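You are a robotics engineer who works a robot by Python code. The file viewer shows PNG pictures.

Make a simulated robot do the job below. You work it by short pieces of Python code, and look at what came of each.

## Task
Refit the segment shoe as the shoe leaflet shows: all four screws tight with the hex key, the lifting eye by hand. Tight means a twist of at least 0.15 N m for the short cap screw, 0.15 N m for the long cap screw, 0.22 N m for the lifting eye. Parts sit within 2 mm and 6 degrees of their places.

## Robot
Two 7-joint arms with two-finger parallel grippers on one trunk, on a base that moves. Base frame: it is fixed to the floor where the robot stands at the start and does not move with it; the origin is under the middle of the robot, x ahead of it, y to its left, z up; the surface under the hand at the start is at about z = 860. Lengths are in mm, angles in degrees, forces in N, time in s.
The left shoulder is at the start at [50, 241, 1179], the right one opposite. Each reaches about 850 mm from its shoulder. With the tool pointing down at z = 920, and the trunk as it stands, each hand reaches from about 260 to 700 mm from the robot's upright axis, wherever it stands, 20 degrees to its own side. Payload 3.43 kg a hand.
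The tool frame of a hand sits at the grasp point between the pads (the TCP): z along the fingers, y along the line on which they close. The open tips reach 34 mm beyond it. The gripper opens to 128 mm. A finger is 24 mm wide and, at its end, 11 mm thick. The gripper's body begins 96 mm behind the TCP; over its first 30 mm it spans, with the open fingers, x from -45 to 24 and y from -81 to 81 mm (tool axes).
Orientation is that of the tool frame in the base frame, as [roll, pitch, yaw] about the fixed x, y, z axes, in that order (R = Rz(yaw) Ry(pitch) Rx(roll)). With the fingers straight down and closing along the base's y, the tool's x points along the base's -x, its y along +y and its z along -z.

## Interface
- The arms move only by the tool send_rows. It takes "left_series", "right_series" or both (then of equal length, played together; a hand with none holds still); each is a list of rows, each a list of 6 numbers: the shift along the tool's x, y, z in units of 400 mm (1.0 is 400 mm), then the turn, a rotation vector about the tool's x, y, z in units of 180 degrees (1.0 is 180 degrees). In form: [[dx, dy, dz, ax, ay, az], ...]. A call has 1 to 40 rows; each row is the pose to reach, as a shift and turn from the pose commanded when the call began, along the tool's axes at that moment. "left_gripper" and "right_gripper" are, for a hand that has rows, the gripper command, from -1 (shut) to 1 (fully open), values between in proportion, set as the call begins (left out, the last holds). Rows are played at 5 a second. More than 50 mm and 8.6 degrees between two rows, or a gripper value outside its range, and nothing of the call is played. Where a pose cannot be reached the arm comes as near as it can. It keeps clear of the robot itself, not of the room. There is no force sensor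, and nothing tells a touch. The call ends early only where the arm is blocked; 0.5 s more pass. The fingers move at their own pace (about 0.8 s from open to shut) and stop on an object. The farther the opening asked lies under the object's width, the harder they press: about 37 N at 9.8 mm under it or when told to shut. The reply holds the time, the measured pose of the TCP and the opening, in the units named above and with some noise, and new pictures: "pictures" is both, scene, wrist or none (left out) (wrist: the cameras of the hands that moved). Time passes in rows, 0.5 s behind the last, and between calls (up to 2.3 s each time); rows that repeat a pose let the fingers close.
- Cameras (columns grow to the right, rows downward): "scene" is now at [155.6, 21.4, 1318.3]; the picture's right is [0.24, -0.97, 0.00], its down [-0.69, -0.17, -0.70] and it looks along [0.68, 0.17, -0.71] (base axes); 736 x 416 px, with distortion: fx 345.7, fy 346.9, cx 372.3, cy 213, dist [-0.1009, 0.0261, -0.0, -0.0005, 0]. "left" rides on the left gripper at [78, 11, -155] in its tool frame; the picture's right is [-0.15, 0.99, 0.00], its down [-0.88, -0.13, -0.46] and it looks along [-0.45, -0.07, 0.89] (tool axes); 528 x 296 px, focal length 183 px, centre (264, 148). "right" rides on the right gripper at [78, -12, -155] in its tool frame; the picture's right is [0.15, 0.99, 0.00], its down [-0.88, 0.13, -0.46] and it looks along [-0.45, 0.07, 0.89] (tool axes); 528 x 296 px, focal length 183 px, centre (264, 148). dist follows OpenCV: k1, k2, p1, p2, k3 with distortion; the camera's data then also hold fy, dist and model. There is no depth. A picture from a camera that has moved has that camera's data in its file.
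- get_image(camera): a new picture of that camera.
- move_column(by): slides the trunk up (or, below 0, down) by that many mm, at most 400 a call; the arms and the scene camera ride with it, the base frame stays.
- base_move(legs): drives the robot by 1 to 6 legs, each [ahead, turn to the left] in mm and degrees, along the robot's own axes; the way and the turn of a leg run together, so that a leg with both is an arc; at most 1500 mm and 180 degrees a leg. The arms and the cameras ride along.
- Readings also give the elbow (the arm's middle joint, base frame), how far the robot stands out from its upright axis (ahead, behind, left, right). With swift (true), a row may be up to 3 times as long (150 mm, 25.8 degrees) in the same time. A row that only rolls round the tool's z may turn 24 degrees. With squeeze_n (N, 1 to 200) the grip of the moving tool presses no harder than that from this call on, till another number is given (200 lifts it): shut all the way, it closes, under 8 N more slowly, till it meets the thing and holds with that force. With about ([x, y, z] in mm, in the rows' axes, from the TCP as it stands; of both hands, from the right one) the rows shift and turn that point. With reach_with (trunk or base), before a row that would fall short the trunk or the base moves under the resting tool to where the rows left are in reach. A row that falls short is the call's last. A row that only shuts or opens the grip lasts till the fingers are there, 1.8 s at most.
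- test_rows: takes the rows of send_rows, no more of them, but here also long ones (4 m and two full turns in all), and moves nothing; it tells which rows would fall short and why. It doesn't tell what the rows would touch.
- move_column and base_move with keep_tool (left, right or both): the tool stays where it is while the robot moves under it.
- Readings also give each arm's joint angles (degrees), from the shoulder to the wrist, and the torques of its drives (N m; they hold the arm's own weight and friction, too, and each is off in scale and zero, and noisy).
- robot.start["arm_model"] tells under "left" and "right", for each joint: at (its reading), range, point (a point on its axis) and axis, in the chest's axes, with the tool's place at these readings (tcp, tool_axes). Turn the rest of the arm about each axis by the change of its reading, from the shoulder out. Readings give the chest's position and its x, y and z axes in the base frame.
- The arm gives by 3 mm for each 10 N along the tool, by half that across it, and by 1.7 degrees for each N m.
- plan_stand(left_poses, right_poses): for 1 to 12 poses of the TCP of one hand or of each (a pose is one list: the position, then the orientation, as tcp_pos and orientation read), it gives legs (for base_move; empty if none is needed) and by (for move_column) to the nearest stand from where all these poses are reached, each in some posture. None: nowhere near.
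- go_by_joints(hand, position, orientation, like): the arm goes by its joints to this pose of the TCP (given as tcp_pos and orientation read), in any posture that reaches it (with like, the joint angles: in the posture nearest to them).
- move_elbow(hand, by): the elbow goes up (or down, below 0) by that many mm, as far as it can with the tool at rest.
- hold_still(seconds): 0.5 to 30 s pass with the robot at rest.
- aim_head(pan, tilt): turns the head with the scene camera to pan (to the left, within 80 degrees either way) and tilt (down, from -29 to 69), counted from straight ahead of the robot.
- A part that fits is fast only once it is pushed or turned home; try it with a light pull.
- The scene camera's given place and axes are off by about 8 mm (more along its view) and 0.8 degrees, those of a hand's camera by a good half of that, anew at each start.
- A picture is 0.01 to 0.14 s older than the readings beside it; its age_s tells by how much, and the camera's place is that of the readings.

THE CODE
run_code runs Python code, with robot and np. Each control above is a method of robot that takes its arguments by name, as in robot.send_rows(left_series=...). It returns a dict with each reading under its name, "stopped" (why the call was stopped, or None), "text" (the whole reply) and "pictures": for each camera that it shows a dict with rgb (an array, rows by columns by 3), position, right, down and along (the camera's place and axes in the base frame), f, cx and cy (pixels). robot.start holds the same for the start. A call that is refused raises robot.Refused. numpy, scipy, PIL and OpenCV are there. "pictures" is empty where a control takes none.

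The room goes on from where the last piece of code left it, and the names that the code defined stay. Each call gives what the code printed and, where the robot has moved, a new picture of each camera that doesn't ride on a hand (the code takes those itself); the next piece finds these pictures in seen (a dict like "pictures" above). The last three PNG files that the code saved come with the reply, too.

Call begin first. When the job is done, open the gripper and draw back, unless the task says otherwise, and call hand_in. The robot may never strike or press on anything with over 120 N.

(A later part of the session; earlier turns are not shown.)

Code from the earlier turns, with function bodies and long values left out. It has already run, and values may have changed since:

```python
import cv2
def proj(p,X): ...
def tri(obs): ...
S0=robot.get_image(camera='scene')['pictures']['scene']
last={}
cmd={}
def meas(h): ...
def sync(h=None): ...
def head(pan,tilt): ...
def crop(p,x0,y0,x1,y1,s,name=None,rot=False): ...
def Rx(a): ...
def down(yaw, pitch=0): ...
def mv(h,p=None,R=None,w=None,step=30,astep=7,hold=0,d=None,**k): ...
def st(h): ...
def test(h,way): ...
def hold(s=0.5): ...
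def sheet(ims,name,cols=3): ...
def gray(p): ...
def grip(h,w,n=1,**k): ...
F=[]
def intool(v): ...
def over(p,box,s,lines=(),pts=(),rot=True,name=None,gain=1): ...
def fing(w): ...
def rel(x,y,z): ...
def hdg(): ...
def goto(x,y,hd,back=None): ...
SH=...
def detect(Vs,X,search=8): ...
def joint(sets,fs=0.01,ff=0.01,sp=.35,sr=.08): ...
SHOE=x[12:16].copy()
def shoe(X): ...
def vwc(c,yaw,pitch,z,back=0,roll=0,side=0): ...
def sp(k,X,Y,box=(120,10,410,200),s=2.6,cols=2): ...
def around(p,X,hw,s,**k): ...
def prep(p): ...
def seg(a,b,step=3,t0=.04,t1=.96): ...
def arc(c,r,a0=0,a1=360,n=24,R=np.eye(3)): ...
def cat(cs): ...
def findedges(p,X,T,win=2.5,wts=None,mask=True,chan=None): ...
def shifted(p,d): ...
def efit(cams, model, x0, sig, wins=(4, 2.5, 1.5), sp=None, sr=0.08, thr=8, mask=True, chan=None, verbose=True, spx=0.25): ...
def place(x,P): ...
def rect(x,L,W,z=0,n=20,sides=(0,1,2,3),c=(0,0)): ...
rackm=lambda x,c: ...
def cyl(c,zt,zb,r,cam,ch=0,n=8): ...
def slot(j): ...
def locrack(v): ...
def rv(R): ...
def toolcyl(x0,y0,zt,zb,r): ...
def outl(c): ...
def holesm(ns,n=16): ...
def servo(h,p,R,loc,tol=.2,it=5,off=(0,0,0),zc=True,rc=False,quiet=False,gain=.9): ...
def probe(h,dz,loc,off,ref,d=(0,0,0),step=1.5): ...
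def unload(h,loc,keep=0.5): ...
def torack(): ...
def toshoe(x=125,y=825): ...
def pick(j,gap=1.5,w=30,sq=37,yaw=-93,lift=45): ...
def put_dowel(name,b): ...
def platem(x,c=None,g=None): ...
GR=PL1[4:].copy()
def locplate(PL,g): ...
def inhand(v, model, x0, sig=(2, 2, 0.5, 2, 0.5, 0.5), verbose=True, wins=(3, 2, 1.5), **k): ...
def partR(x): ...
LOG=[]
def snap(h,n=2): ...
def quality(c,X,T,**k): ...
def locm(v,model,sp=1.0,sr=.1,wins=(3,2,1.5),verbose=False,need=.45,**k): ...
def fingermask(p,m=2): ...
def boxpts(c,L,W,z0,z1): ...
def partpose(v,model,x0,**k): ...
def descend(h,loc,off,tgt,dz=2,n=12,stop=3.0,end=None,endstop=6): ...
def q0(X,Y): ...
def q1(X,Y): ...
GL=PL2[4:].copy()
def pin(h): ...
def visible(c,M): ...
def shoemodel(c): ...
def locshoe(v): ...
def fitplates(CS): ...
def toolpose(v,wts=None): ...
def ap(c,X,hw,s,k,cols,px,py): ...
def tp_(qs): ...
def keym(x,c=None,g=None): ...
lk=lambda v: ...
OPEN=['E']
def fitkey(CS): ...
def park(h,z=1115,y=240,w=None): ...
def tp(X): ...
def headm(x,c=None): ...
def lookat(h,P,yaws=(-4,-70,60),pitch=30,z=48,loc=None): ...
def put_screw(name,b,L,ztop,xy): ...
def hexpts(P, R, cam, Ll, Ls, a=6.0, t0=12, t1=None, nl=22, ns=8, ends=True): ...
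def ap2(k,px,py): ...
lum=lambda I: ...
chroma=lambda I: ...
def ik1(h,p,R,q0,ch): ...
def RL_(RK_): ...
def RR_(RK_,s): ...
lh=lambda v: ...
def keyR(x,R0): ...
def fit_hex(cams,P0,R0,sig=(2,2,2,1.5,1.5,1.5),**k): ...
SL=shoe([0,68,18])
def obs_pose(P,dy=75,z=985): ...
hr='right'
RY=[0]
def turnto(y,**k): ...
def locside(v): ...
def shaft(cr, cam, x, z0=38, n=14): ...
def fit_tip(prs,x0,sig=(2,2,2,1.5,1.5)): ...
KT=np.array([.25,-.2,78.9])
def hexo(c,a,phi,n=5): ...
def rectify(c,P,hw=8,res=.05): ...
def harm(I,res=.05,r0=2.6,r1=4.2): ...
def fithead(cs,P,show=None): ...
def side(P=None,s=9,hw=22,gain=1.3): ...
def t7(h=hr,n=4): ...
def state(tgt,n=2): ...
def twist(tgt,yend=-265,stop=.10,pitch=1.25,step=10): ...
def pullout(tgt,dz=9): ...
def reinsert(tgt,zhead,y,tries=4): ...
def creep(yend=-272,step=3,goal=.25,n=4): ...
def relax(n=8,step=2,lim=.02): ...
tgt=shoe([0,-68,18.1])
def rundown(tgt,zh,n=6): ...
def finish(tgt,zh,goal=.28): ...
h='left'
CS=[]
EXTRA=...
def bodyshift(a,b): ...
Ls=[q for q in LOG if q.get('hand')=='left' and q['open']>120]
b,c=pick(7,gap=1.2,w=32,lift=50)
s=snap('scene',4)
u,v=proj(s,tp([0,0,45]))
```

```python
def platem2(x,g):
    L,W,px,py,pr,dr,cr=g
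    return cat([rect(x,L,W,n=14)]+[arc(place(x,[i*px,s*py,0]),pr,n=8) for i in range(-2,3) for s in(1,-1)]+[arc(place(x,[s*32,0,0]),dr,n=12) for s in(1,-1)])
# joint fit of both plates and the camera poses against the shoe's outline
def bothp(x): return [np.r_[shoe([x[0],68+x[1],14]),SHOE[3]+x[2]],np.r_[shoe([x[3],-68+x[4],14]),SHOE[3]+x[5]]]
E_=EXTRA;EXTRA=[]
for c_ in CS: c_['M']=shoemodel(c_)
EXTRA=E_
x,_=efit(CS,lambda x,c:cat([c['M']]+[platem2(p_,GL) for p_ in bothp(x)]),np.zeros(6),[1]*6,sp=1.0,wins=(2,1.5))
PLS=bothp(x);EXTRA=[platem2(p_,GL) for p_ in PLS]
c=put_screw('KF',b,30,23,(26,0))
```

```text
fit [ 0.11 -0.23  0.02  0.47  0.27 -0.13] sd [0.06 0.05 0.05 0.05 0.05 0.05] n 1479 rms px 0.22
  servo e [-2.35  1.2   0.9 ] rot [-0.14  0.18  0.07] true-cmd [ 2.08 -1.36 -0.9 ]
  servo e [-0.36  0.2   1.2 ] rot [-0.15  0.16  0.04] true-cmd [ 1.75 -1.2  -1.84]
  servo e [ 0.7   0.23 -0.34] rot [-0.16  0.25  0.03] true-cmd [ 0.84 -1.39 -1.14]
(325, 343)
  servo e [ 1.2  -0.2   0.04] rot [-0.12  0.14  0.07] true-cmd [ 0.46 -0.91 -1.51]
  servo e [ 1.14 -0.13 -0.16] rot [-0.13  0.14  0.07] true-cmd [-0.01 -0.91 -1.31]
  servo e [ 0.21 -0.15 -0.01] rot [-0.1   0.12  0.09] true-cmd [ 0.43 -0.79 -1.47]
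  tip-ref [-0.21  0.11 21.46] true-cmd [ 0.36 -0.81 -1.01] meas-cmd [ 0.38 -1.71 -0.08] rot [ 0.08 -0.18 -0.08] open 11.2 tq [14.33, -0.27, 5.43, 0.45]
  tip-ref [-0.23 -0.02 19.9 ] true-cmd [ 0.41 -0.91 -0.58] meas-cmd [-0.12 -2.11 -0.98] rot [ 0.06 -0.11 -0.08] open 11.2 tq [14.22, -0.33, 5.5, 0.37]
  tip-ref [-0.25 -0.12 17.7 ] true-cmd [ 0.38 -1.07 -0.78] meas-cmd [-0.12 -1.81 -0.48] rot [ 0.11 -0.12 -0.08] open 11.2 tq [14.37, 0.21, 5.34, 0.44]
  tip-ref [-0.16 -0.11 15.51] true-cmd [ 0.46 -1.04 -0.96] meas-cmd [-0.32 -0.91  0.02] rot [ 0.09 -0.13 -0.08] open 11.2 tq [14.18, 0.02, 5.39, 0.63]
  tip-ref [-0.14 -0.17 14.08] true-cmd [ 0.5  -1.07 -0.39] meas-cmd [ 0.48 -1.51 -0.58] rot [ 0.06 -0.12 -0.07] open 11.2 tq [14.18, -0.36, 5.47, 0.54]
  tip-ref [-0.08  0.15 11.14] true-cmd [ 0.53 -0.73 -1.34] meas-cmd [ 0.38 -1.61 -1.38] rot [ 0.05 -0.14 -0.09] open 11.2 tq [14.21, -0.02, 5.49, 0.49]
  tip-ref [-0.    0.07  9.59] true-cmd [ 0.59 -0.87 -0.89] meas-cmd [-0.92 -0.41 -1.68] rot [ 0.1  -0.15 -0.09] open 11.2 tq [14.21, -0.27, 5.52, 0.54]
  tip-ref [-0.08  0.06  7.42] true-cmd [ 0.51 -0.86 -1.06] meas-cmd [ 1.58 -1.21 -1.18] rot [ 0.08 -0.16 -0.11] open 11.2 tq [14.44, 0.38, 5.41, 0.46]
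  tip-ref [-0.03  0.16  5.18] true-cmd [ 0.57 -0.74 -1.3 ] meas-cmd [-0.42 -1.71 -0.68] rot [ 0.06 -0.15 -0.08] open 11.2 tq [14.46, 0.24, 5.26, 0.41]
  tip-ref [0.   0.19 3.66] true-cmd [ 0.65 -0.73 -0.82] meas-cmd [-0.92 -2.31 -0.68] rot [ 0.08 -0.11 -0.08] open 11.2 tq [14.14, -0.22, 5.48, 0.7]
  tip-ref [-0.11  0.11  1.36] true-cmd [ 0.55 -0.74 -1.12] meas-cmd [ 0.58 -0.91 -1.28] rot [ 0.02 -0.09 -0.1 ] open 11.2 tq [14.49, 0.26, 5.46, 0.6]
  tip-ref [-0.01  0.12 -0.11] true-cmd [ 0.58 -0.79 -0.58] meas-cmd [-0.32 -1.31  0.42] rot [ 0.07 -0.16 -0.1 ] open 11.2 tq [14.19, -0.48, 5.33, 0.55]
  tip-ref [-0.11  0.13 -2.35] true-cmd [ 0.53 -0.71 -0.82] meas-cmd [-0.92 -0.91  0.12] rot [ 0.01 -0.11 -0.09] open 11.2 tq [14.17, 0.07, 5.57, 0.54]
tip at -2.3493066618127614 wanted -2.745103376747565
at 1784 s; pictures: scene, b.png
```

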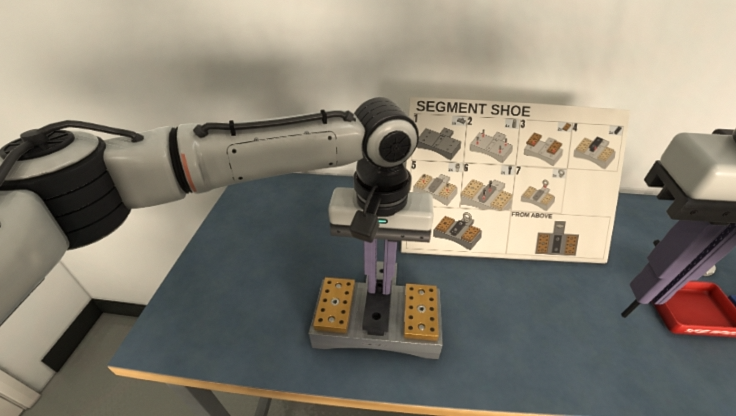

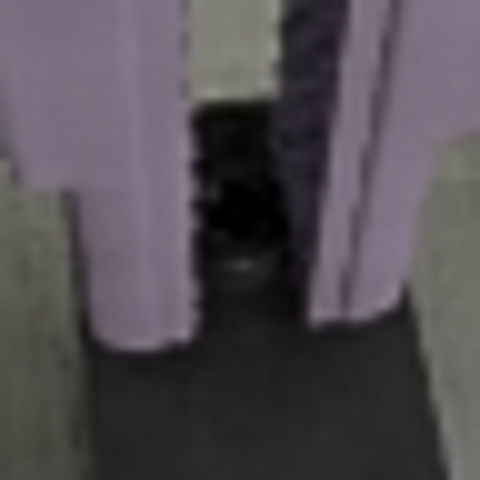

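```python
grip(h,26); mv(h,d=[0,0,25],step=8)
mv(h,*vwc(SHOE,0,10,1060,30),w=40)
torack(); b,c=pick(6,gap=1.2,w=32,lift=50); assert 10.5<last['left_opening']<12.5
toshoe(); c=put_screw('KN',b,30,23,(-26,0))
```

```text
legs [[0.0, -90.0], [713.2, 0.0], [0.0, -0.6]]
base [93.6, 107.9, -93.0] t 1797.8
  servo e [-1.18  1.37 -0.34] rot [ 0.04 -0.1  -0.06] true-cmd [ 1.18 -1.37  0.34]
  servo e [-0.24  0.37 -0.27] rot [ 0.01 -0.11 -0.08] true-cmd [ 1.06 -1.33  0.27]
  servo e [-0.06  0.65  0.14] rot [ 0.03 -0.11 -0.07] true-cmd [ 0.88 -1.61 -0.14]
  servo e [-0.1   0.64 -0.12] rot [ 0.04 -0.12 -0.06] true-cmd [ 0.95 -1.92  0.12]
  servo e [ 0.18 -0.49 -0.32] rot [ 0.06 -0.03 -0.07] true-cmd [ 0.72 -1.11  0.32]
  servo e [ 0.11 -0.39 -0.18] rot [ 0.08 -0.06 -0.04] true-cmd [ 0.7  -0.96  0.18]
opening 11.1 rack face in tool [-0.28 -0.39 35.15]
opening 11.1
legs [[0.0, 0.5], [-718.0, 0.0], [0.0, 89.1]]
base [132.8, 827.8, -3.3] t 1823.1
  servo e [-0.8   0.03  0.09] rot [-0.1   0.12 -0.16] true-cmd [ 0.38 -0.13 -0.09]
  servo e [-0.75 -0.02  0.06] rot [-0.09  0.12 -0.17] true-cmd [ 0.9  -0.09 -0.06]
  servo e [ 0.21 -0.05  0.13] rot [-0.08  0.04 -0.17] true-cmd [ 0.55 -0.03 -0.13]
(268, 290)
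  servo e [ 0.15 -0.1   0.57] rot [-0.06  0.09 -0.16] true-cmd [ 0.55  0.04 -0.57]
  tip-ref [-0.14  0.17 20.16] true-cmd [ 0.56  0.15 -0.84] meas-cmd [-0.07  1.07 -0.71] rot [ 0.03 -0.09  0.13] open 11.1 tq [13.27, 0.18, 5.65, 0.46]
  tip-ref [-0.07  0.16 18.65] true-cmd [ 0.65  0.13 -0.35] meas-cmd [ 0.63  1.07 -0.21] rot [ 0.03 -0.08  0.17] open 11.1 tq [13.2, -0.27, 5.65, 0.69]
  tip-ref [-0.09  0.02 17.12] true-cmd [ 0.6  -0.02  0.12] meas-cmd [ 0.93 -0.03 -1.11] rot [ 0.05 -0.1   0.16] open 11.1 tq [13.05, -0.12, 5.58, 0.49]
  tip-ref [-0.05 -0.05 14.9 ] true-cmd [ 0.63 -0.11 -0.1 ] meas-cmd [ 1.63 -0.43  1.69] rot [ 0.06 -0.11  0.14] open 11.1 tq [13.12, -0.12, 5.59, 0.72]
  tip-ref [-0.08 -0.07 12.84] true-cmd [ 0.6  -0.12 -0.16] meas-cmd [ 1.03  1.07 -0.21] rot [ 0.05 -0.11  0.15] open 11.1 tq [13.11, -0.1, 5.63, 0.54]
  tip-ref [-0.03 -0.07 10.75] true-cmd [ 0.71 -0.09 -0.25] meas-cmd [ 0.53  0.47 -0.01] rot [ 0.03 -0.05  0.14] open 11.1 tq [13.01, 0.05, 5.52, 0.69]
  tip-ref [ 0.1  -0.08  8.53] true-cmd [ 0.84 -0.07 -0.47] meas-cmd [ 0.83  0.17 -1.21] rot [-0.01 -0.05  0.12] open 11.1 tq [13.12, 0.05, 5.66, 0.69]
  tip-ref [ 0.1  -0.11  7.18] true-cmd [ 0.82 -0.2   0.18] meas-cmd [ 0.63 -0.03 -0.11] rot [ 0.09 -0.07  0.17] open 11.1 tq [13.3, -0.19, 5.55, 0.68]
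  tip-ref [ 0.11 -0.13  4.84] true-cmd [ 0.8  -0.24 -0.16] meas-cmd [ 1.23 -0.83  0.19] rot [ 0.11 -0.11  0.15] open 11.1 tq [13.3, 0.29, 5.64, 0.79]
  tip-ref [ 0.21 -0.09  3.34] true-cmd [ 0.99 -0.12  0.34] meas-cmd [ 0.63 -0.93 -0.41] rot [ 0.04 -0.02  0.15] open 11.1 tq [13.14, -0.34, 5.63, 0.8]
  tip-ref [ 0.14 -0.2   0.78] true-cmd [ 0.88 -0.27 -0.22] meas-cmd [ 0.23  0.27 -0.31] rot [ 0.06 -0.06  0.16] open 11.1 tq [13.38, -0.08, 5.6, 0.74]
  tip-ref [-0.39 -0.31 -1.23] true-cmd [ 0.31 -0.34 -0.23] meas-cmd [0.13 0.37 0.69] rot [ 0.03 -0.1   0.16] open 11.1 tq [13.37, -0.26, 5.58, 0.67]
  tip-ref [-0.35 -0.34 -2.29] true-cmd [ 0.32 -0.4  -0.18] meas-cmd [-0.07  0.87  0.3 ] rot [ 0.05 -0.11  0.16] open 11.1 tq [13.02, 0.08, 5.58, 0.75]
tip at -2.29103804439103 wanted -2.3469234798432552
at 1847 s; pictures: scene, a.png, b.png
```

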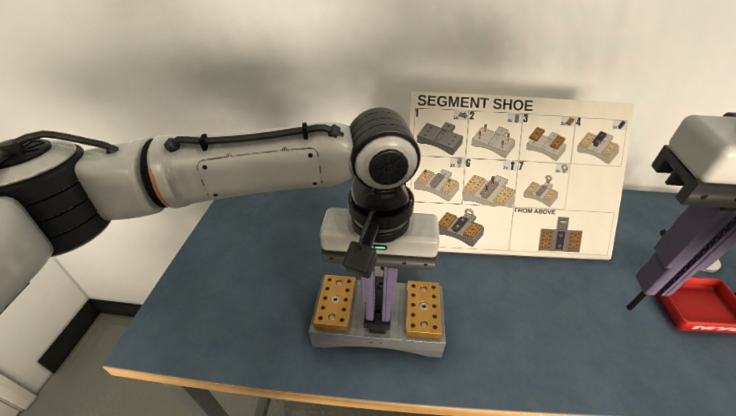

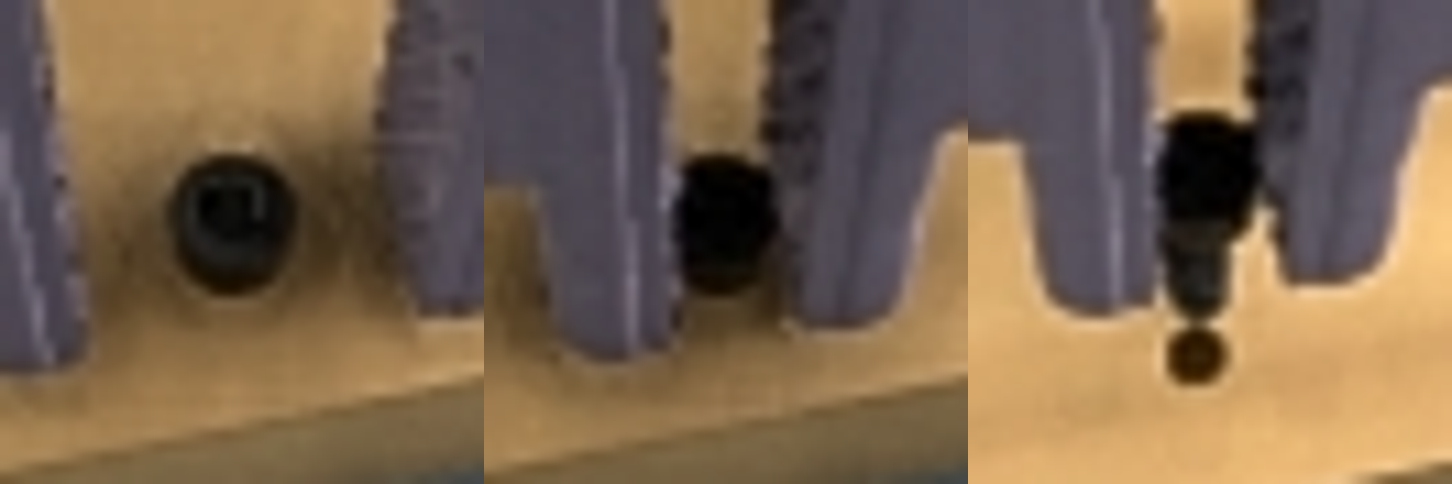

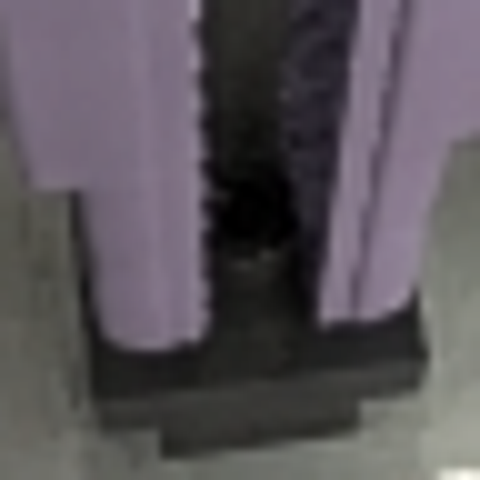

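```python
grip(h,26); mv(h,d=[0,0,25],step=8); grip(h,100)
hp=shoe([0,0,27]); CS3=lookat(h,hp,yaws=(-4,-50,-95,-40,30,70),pitch=25,z=50)
ims=[]
HB={}
for nme in('KF','KN'):
    HB[nme],i_=fithead(CS3,shoe([SH[nme][0],0,27]),show=3.0);ims+=i_
sheet([i.resize((220,220)) for i in ims],'a.png',7)
around(CS3[2],hp,55,9,gain=2,name='b.png')
```

```text
head in shoe [25.64 -0.13 27.22] [3.01 6.15] corner angle [(np.float64(-4.4), np.float64(0.81)), (np.float64(-1.9), np.float64(1.17)), (np.float64(19.5), np.float64(0.92)), (np.float64(-20.1), np.float64(0.29)), (np.float64(-8.6), np.float64(0.95)), (np.float64(-9.1), np.float64(0.43)), (np.float64(-1.9), np.float64(0.29))]
head in shoe [-26.14  -0.22  26.84] [3.11 6.14] corner angle [(np.float64(3.9), np.float64(0.55)), (np.float64(-0.9), np.float64(0.48)), (np.float64(-3.4), np.float64(1.2)), (np.float64(0.0), np.float64(1.32)), (np.float64(4.2), np.float64(1.2)), (np.float64(-4.6), np.float64(0.67)), (np.float64(-0.3), np.float64(1.18))]
at 1867 s; pictures: scene, a.png, b.png
```

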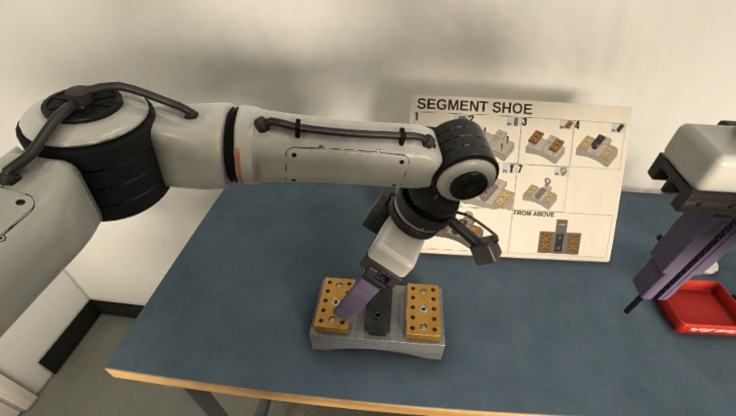

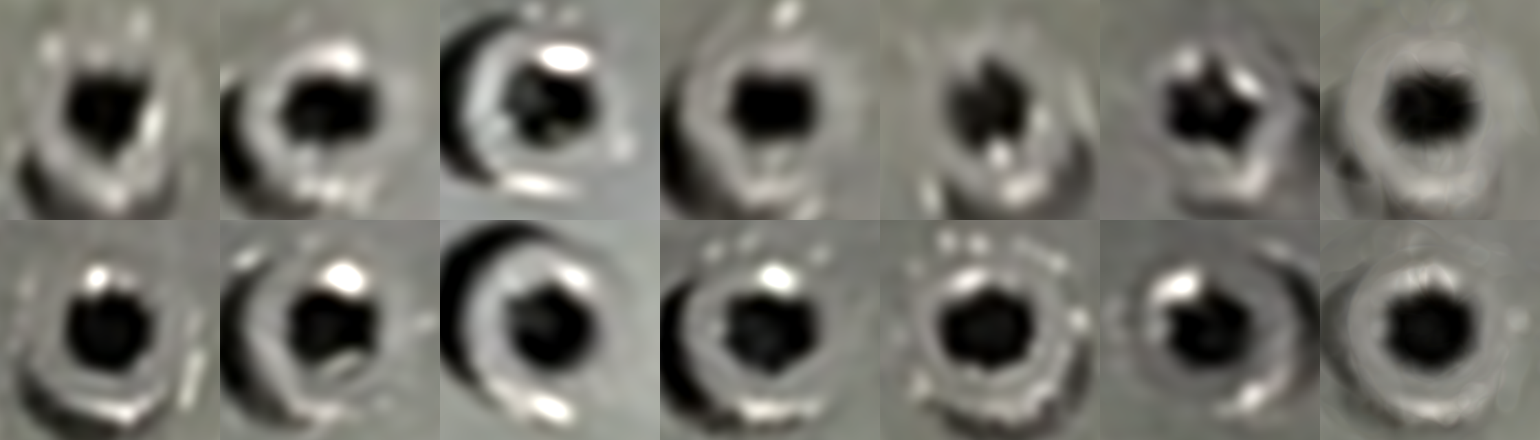

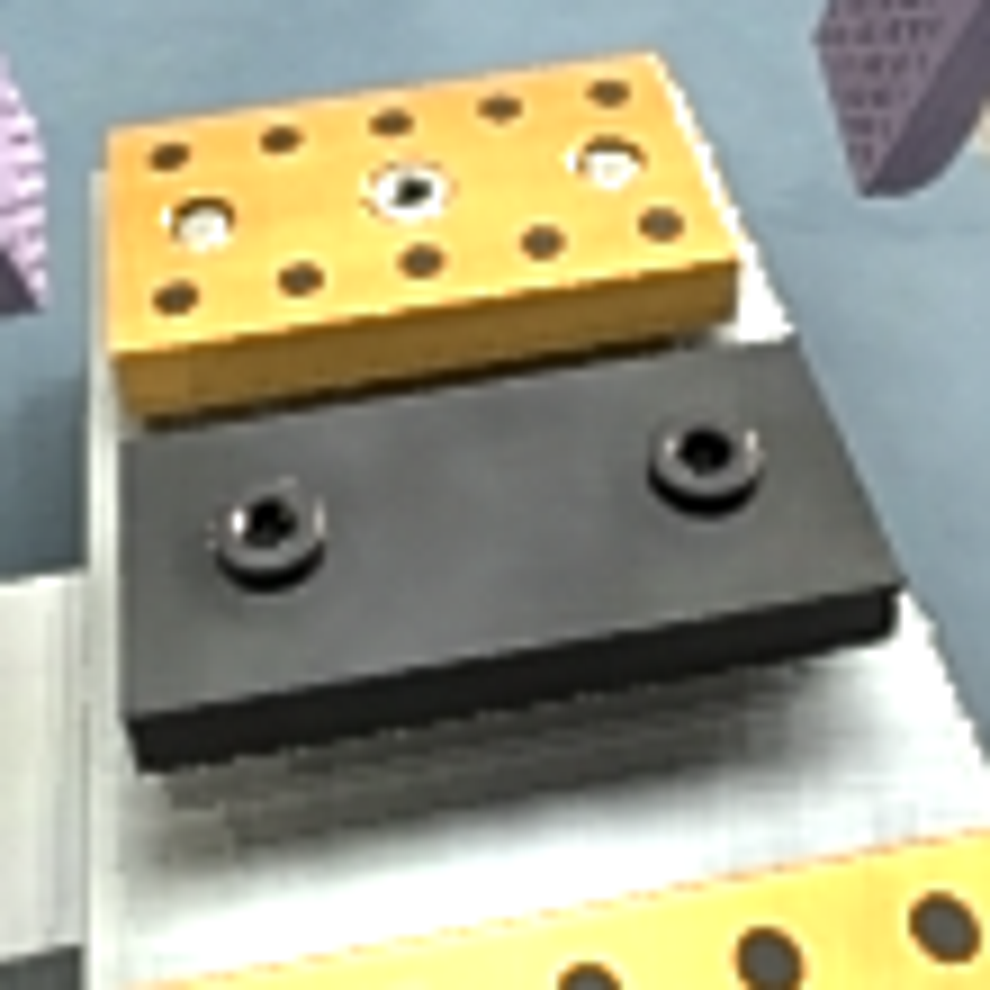

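```python
EXR=[platem2(p_,GR) for p_ in PLS]
def shoemodel(c): return cat([visible(c,cat([outl(c)]+([holesm(OPEN)] if OPEN else [])))]+(EXTRA if c.get('hand')=='left' else EXR))
mv(h,*vwc(SHOE,0,15,1020,0),step=20,w=128); mv(h,SL+[0,130,130],down(-50,35),step=20); mv(h,*obs_pose(SL,dy=30,z=1000),step=15); hold(1); sync(h)
pin(hr); RY[0]=0
mv(hr,hp+[0,0,135],down(0),step=20); mv(hr,hp+[0,0,108],step=10)
PAIRS3=[]
for y in(0,-90,-180,-250,35):
    turnto(y);hold(.8);cr=locshoe(snap(hr,4));cl=locside(snap('left',4));PAIRS3.append((cr,cl));print(y,cr['q'],cl['q'],cr['tp']-cmd[hr][0])
xt=fit_tip(PAIRS3,[*KT,0,0])
sheet([around(cl,cr['tp']+cr['tR']@[0,0,60],28,9,gain=1.3,pts=[shaft(cr,cl,xt)[0]]) for cr,cl in PAIRS3],'a.png',3)
```

```text
0 (289, 353) (321, 393) [ 0.34 -0.33 -0.2 ]
-90 (259, 294) (318, 393) [ 0.42 -0.61 -0.4 ]
-180 (328, 393) (318, 393) [-0.03 -1.04  0.4 ]
-250 (296, 318) (321, 393) [ 0.26 -0.92 -0.38]
35 (307, 324) (318, 393) [ 0.01 -0.27 -0.83]
fit [-0.11  0.31 78.69 -0.62 -0.05] sd [0.16 0.15 0.09 0.36 0.34] n 165 rms px 0.37
at 1894 s; pictures: scene, a.png
```

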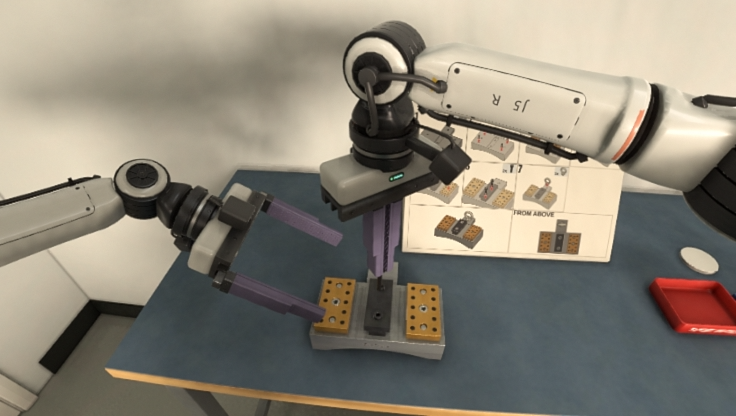

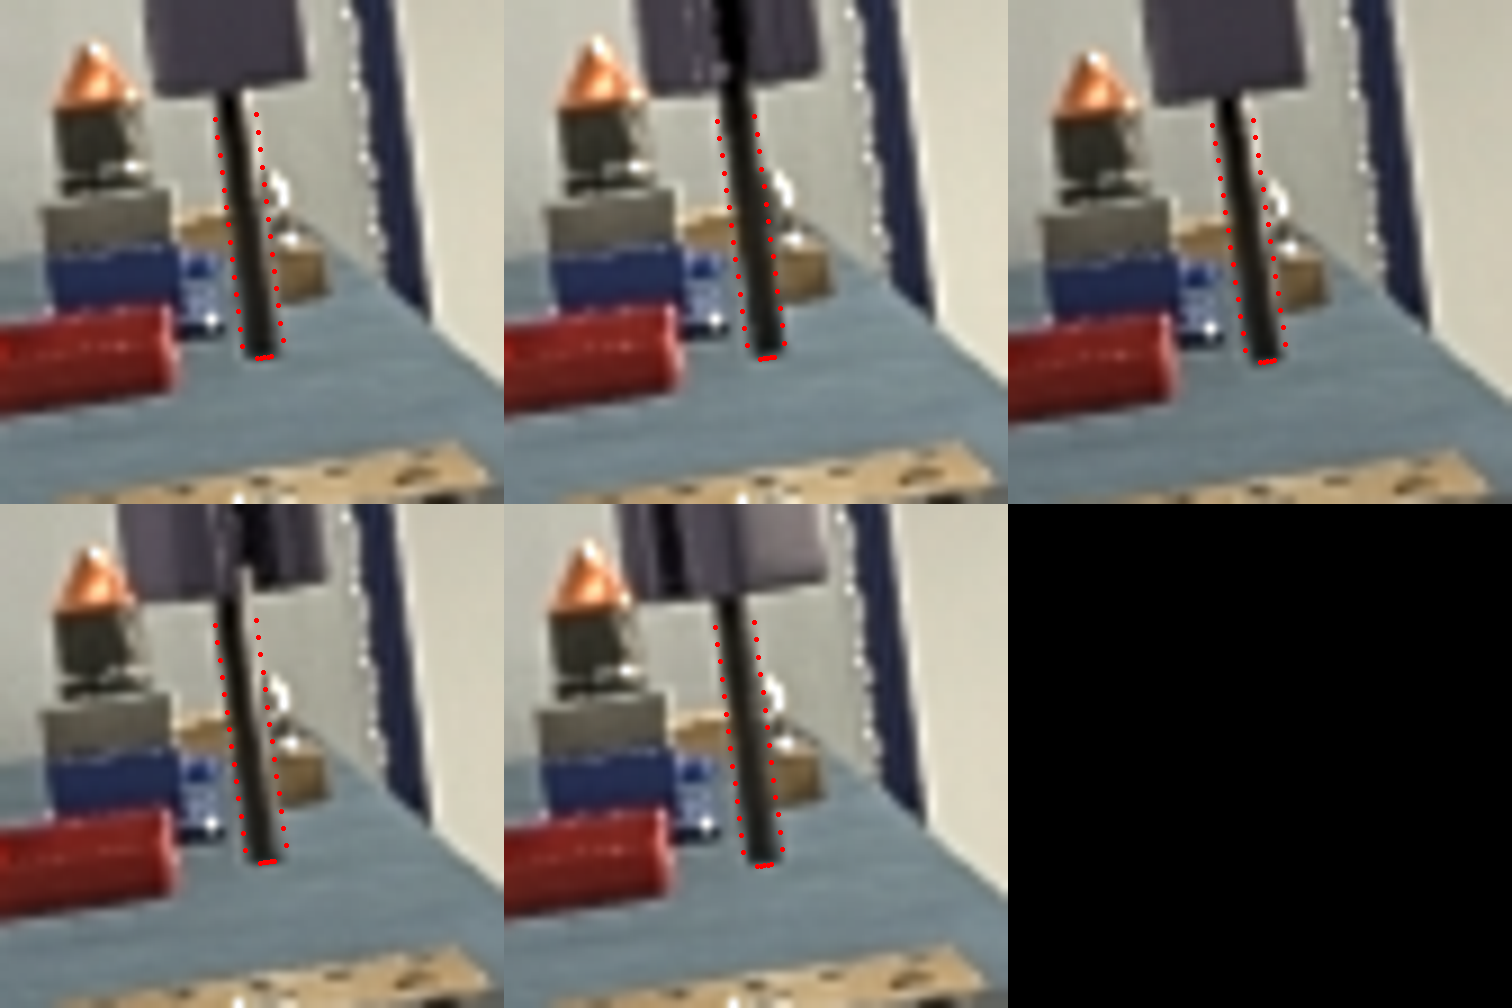

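```python
KT=np.array([-.05,.2,78.8]); AIM=np.zeros(3)
def reinsert(tgt,zhead,y,tries=6):
    global AIM
    turnto(y);T=tgt+[0,0,zhead];sp_=[(0,0),(0,0),(.5,.3),(-.5,.3),(0,-.6),(0,.6)]
    for t_ in range(tries):
        c=servo(hr,T+AIM+[*sp_[t_],1.5],down(y),locshoe,off=KT,tol=.4,it=8,gain=.5,quiet=True)
        b0=(c['tp']-cmd[hr][0])[2];hv=c['tp']+c['tR']@KT-T
        for i in range(9):
            mv(hr,d=[0,0,-1.3],step=1.3);hold(.5);c=locshoe(snap(hr));tip=c['tp']+c['tR']@KT-T;f=(c['tp']-cmd[hr][0])[2]-b0
            if f>1.6: break
        print(' hover',hv,'-> tip',tip,'push %.1f'%f,'b0 %.1f'%b0)
        if tip[2]<-3.3: AIM=np.r_[tip[:2],np.clip(tip[2]+4.6,-1,1)];return -4.6,f
        if t_<tries-1: mv(hr,d=[0,0,f+1.5-tip[2]],step=2)
    return tip[2],f
def twist(tgt,yend=-265,pitch=1.25,step=10):
    tqs=[]
    while RY[0]>yend+.1:
        dy=min(step,RY[0]-yend);RY[0]-=dy
        mv(hr,cmd[hr][0]-[0,0,pitch*dy/360],down(RY[0]),astep=8)
        tq=last['right_joint torques'][6];tqs.append(tq)
        if tq>.07 and (t7(n=3)>.06 or tq>.2): print('torque',np.round(tqs[-8:],2).tolist());state(tgt);return True
    print('torque mean %.3f max %.2f'%(np.mean(tqs),max(tqs)));state(tgt);return False
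tgt=shoe([26,0,27.1])
turnto(-2); mv(hr,tgt+[0,0,KT[2]+12],step=10); mv(hr,d=[0,0,-8],step=3)
d,f=reinsert(tgt,0,-2,tries=3)
if d<-3.5: done,zh=rundown(tgt,0.)
```

```text
hover [-0.14  0.5   1.39] -> tip [ 0.19  0.4  -4.36] push 2.0 b0 -0.7
torque mean -0.020 max 0.07
yaw  -265 q7  148.8 tq7 -0.12 tip [-0.34 -0.11 -5.64] true-cmd [-0.05 -0.23  1.02] rot [ 0.08 -0.03  0.16] open 5.3
sunk by -0.91
 hover [0.38 0.55 2.31] -> tip [-0.2   0.24 -4.51] push 2.3 b0 0.8
torque mean -0.029 max 0.05
yaw  -265 q7  149.0 tq7 -0.04 tip [-0.42 -0.04 -6.81] true-cmd [-0.51 -0.17  2.75] rot [ 0.12 -0.12  0.15] open 5.3
sunk by -1.95
 hover [-0.39  0.5   2.11] -> tip [-0.21  0.24 -4.62] push 2.4 b0 1.5
torque mean -0.016 max 0.08
yaw  -265 q7  149.5 tq7 -0.10 tip [-0.41 -0.06 -7.76] true-cmd [-0.71 -0.12  3.77] rot [ 0.15 -0.21  0.06] open 5.3
sunk by -3.0
 hover [-0.18  0.42  1.24] -> tip [-0.19  0.27 -4.52] push 2.0 b0 2.5
torque mean -0.016 max 0.10
yaw  -265 q7  149.4 tq7 -0.07 tip [-0.48 -0.01 -9.02] true-cmd [-0.44  0.17  4.09] rot [0.13 0.02 0.01] open 5.3
sunk by -4.04
 hover [-0.1   0.56  1.61] -> tip [-0.16  0.25 -4.41] push 1.8 b0 3.9
torque [-0.01, -0.05, -0.07, -0.01, 0.01, 0.1, 0.19, 0.19]
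yaw  -255 q7  139.3 tq7  0.12 tip [-0.42 -0.01 -9.52] true-cmd [-0.41  0.39  5.6 ] rot [ 0.03 -0.06  0.35] open 5.3
sunk by -5.05
at 2096 s; pictures: scene, a.png
```

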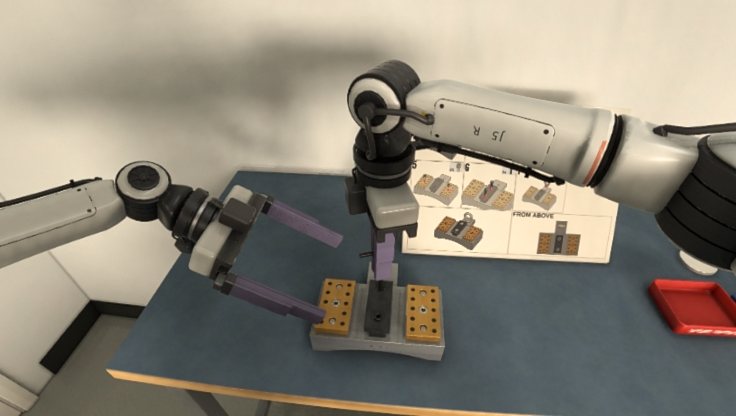

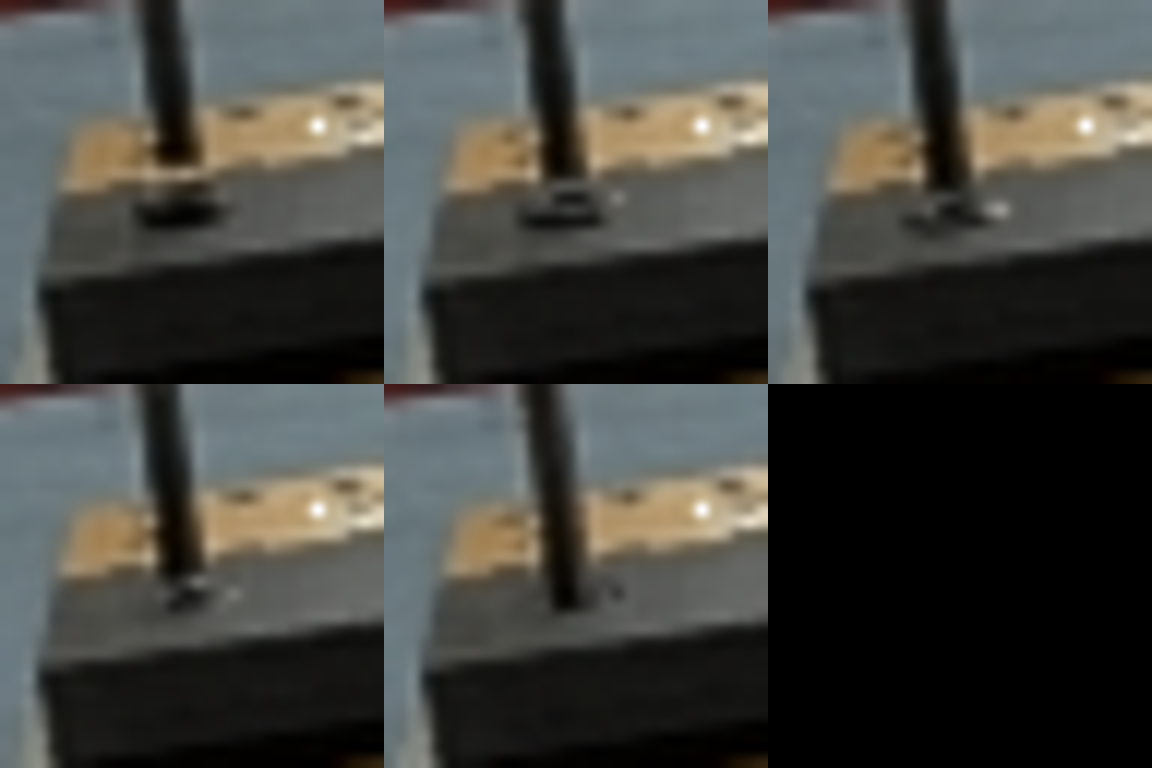

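```python
ok=finish(tgt,zh);print(ok);assert ok
relax(lim=-.01,n=4); turnto(RY[0]+2,astep=3); pullout(tgt); mv(hr,d=[0,0,15],step=6)
tgt=shoe([-26,0,27.1]); turnto(-1); hold(.5); c=locshoe(snap(hr)); dcmd=c['tp']-cmd[hr][0]
mv(hr,tgt+[0,0,KT[2]+15]-dcmd,step=10); mv(hr,d=[0,0,-11],step=3); AIM=np.array([.1,.3,0])
d,f=reinsert(tgt,0,-1,tries=4)
if d<-3.5: done,zh=rundown(tgt,0.)
```

```text
yaw -258 first 0.20 mean 0.128 open 5.3 lag -0.10
yaw -261 first 0.23 mean 0.138 open 5.3 lag 0.20
yaw -264 first 0.22 mean 0.185 open 5.3 lag -0.20
yaw -267 first 0.27 mean 0.195 open 5.3 lag 0.20
yaw -270 first 0.25 mean 0.155 open 5.4 lag 0.00
yaw -273 first 0.21 mean 0.198 open 5.4 lag 0.30
 hover [-0.11  0.01  1.37] -> tip [-0.1   0.22 -4.36] push 2.1 b0 4.4
yaw 30 first 0.00 mean -0.035 open 5.3 lag 0.20
yaw 27 first 0.23 mean 0.178 open 5.3 lag 0.50
yaw 24 first 0.29 mean 0.198 open 5.4 lag 0.60
yaw 21 first 0.31 mean 0.212 open 5.4 lag 0.50
yaw 18 first 0.27 mean 0.240 open 5.4 lag 0.50
yaw 15 first 0.31 mean 0.245 open 5.4 lag 0.40
yaw 12 first 0.32 mean 0.240 open 5.4 lag 0.60
yaw 9 first 0.35 mean 0.265 open 5.8 lag 0.60
yaw 6 first 0.37 mean 0.323 open 5.8 lag 0.70
True
back yaw 8 tq 0.050 open 5.7
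back yaw 10 tq -0.010 open 5.4
back yaw 12 tq -0.070 open 5.4
 hover [0.38 0.6  1.51] -> tip [-0.74  0.7   0.65] push 1.7 b0 5.4
 hover [0.33 0.81 1.31] -> tip [-0.88  0.49  0.66] push 2.0 b0 5.2
 hover [0.16 0.28 1.52] -> tip [ 0.37  0.31 -4.15] push 2.1 b0 5.2
torque mean -0.039 max 0.05
yaw  -265 q7  160.1 tq7 -0.05 tip [-0.13  0.08 -5.13] true-cmd [-0.92 -0.21  7.28] rot [ 0.05  0.05 -0.14] open 5.4
sunk by -0.92
 hover [0.27 0.42 2.36] -> tip [ 0.34  0.29 -4.68] push 2.1 b0 6.0
torque mean -0.012 max 0.09
yaw  -265 q7  160.4 tq7 -0.04 tip [-0.26  0.1  -6.21] true-cmd [-0.39  0.23  8.53] rot [-0.11 -0.17 -0.18] open 5.4
sunk by -1.96
 hover [-0.01  0.18  1.88] -> tip [ 0.14  0.31 -4.53] push 2.7 b0 6.5
torque mean -0.012 max 0.05
yaw  -265 q7  159.9 tq7 -0.11 tip [-0.26  0.13 -7.45] true-cmd [-0.54 -0.06  9.27] rot [ 0.06 -0.17  0.26] open 5.4
sunk by -3.0
 hover [0.15 0.4  1.34] -> tip [ 0.21  0.33 -4.5 ] push 2.0 b0 7.6
torque mean -0.019 max 0.05
yaw  -265 q7  159.8 tq7 -0.03 tip [-0.25  0.13 -8.47] true-cmd [-0.32  0.01  9.59] rot [0.08 0.02 0.09] open 5.4
sunk by -4.04
 hover [0.12 0.19 1.32] -> tip [ 0.15  0.34 -4.54] push 1.9 b0 8.5
torque [-0.07, -0.04, 0.03, -0.08, 0.0, 0.05, 0.06, 0.22]
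yaw  -245 q7  139.9 tq7  0.04 tip [-0.22 -0.06 -9.11] true-cmd [-0.34 -0.39 10.9 ] rot [ 0.08 -0.05  0.1 ] open 5.4
sunk by -5.01
at 2380 s; pictures: scene, a.png
```

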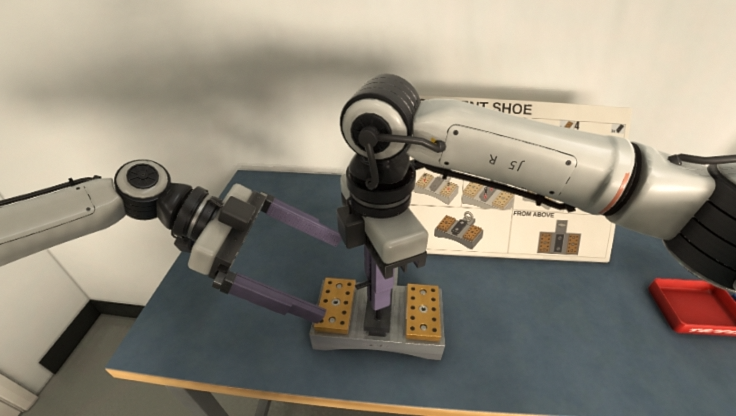

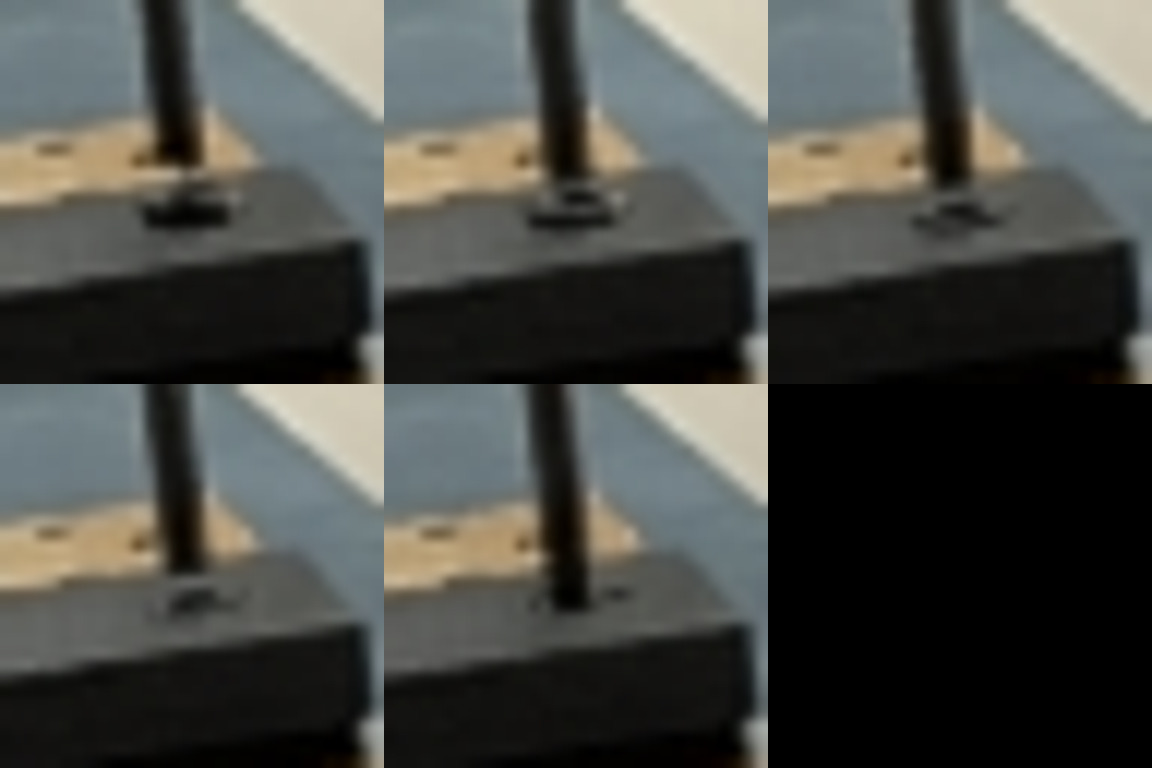

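```python
ok=creep(yend=-269,goal=.28)
if not ok:
    y=RY[0];turnto(y+6,astep=2);pullout(tgt);d,f=reinsert(tgt,zh,y+306);assert d<-3.5
    ok=creep(yend=-30,goal=.28)
print(ok);assert ok
relax(lim=-.01,n=4); turnto(RY[0]+2,astep=3); pullout(tgt); mv(hr,d=[0,0,40],step=8); turnto(0); hold(.5); sync(hr); st(hr)
side(shoe([0,0,25]),s=9,hw=50)[0].save('a.png')
```

```text
yaw -248 first 0.19 mean 0.080 open 5.4 lag -0.10
yaw -251 first 0.16 mean 0.113 open 5.4 lag 0.00
yaw -254 first 0.18 mean 0.122 open 5.4 lag 0.10
yaw -257 first 0.16 mean 0.135 open 5.4 lag 0.00
yaw -260 first 0.21 mean 0.160 open 5.4 lag -0.10
yaw -263 first 0.13 mean 0.147 open 5.4 lag -0.10
yaw -266 first 0.19 mean 0.065 open 5.4 lag 0.00
yaw -269 first 0.26 mean 0.125 open 5.4 lag 0.20
 hover [-0.09  0.51  1.95] -> tip [ 0.41  0.37 -4.73] push 2.4 b0 10.0
yaw 34 first 0.03 mean 0.005 open 5.4 lag 0.00
yaw 31 first 0.22 mean 0.140 open 5.4 lag 0.30
yaw 28 first 0.24 mean 0.195 open 5.5 lag 0.40
yaw 25 first 0.23 mean 0.155 open 5.5 lag 0.40
yaw 22 first 0.24 mean 0.180 open 5.5 lag 0.40
yaw 19 first 0.24 mean 0.230 open 5.5 lag 0.70
yaw 16 first 0.29 mean 0.222 open 5.5 lag 0.70
yaw 13 first 0.24 mean 0.193 open 5.5 lag 0.50
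yaw 10 first 0.34 mean 0.273 open 5.6 lag 0.60
yaw 7 first 0.31 mean 0.253 open 5.6 lag 0.70
yaw 4 first 0.29 mean 0.278 open 5.6 lag 0.80
yaw 1 first 0.36 mean 0.285 open 5.6 lag 0.90
True
back yaw 3 tq 0.087 open 5.5
back yaw 5 tq -0.010 open 5.4
back yaw 7 tq -0.043 open 5.4
right pos [ 573.2  828.1 1046.2] ori [179.9, 0.0, 179.8] open 5.4 err [0. 0. 0. 0. 0. 0.] q [92.9, 7.6, -82.0, 85.0, -87.8, 98.6, -105.1] t 2461.8
at 2462 s; pictures: scene, a.png
```

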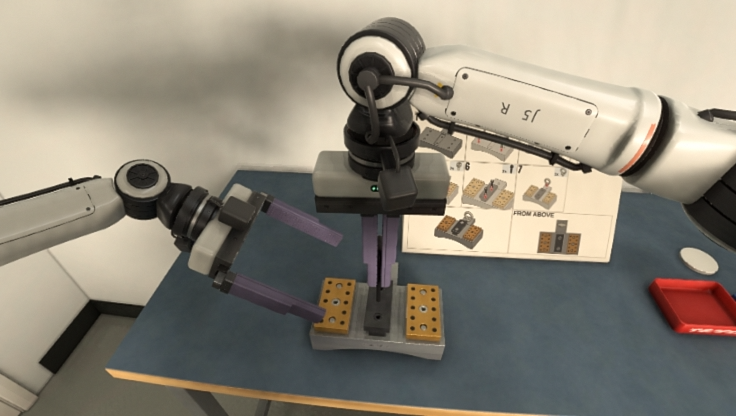

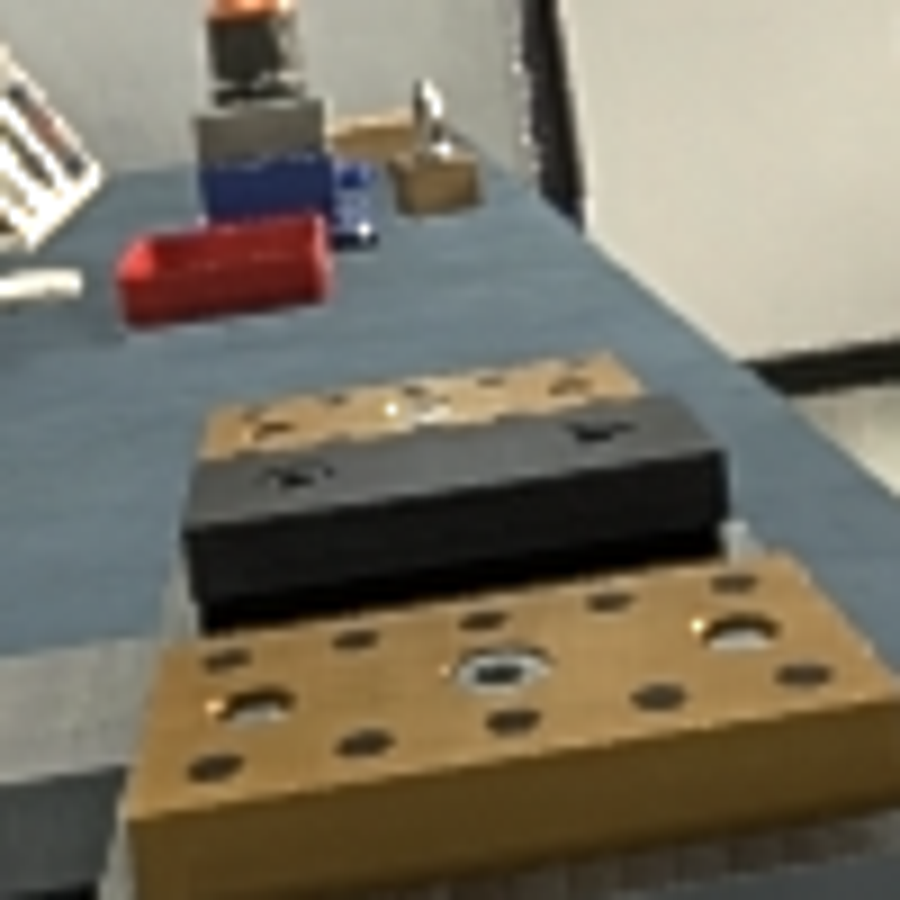

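```python
mv(hr,rel(380,-260,1125),down(hdg(),5),step=20)
mv(h,d=[0,40,40]); hold(.5); sync(h); mv(h,*vwc(SHOE,-40,15,1050,30),step=20,w=80); park(h)
goto(100,370,-55); pin(h); s=head(15,45)
EY=np.array([505,57,0.])
vs=[vwc(EY,-40,10,1090,60),vwc(EY,-30,25,1010,0),vwc(EY,15,25,1010,0),vwc(EY,15,0,1020,10),vwc(EY,-75,20,1015,0),vwc(EY,15,50,990,25)]
test(h,vs)
```

```text
legs [[0.0, -90.8], [459.0, 0.0], [0.0, 39.1]]
base [97.4, 365.1, -55.1] t 2480.0
every row is in reach
at 2482 s; pictures: scene
```

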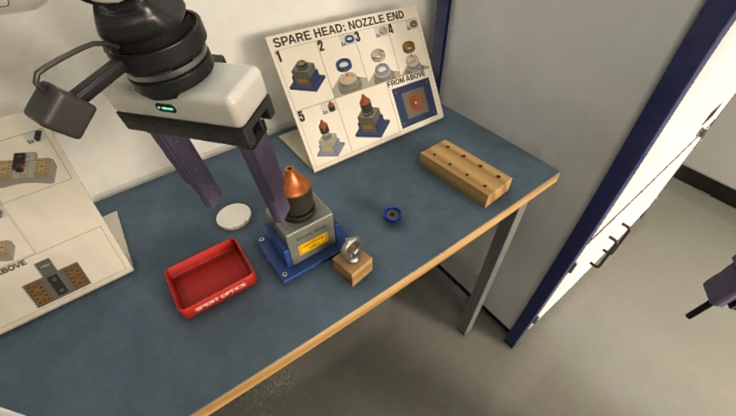

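```python
s=snap('scene',3)
crop(s,250,150,400,300,6,'a.png'); crop(S0,330,110,480,280,6,'b.png')
print('eye',tri([(S0,405,233.5),(s,350,248)]),'nozzle',tri([(S0,402,127),(s,292,168)]))
```

```text
eye (array([495.58,  55.46, 933.37]), [[0.6, -1.3], [0.3, 1.2]]) nozzle (array([ 587.76,   84.77, 1053.3 ]), [[0.4, -0.9], [0.2, 0.9]])
at 2482 s; pictures: a.png, b.png
```

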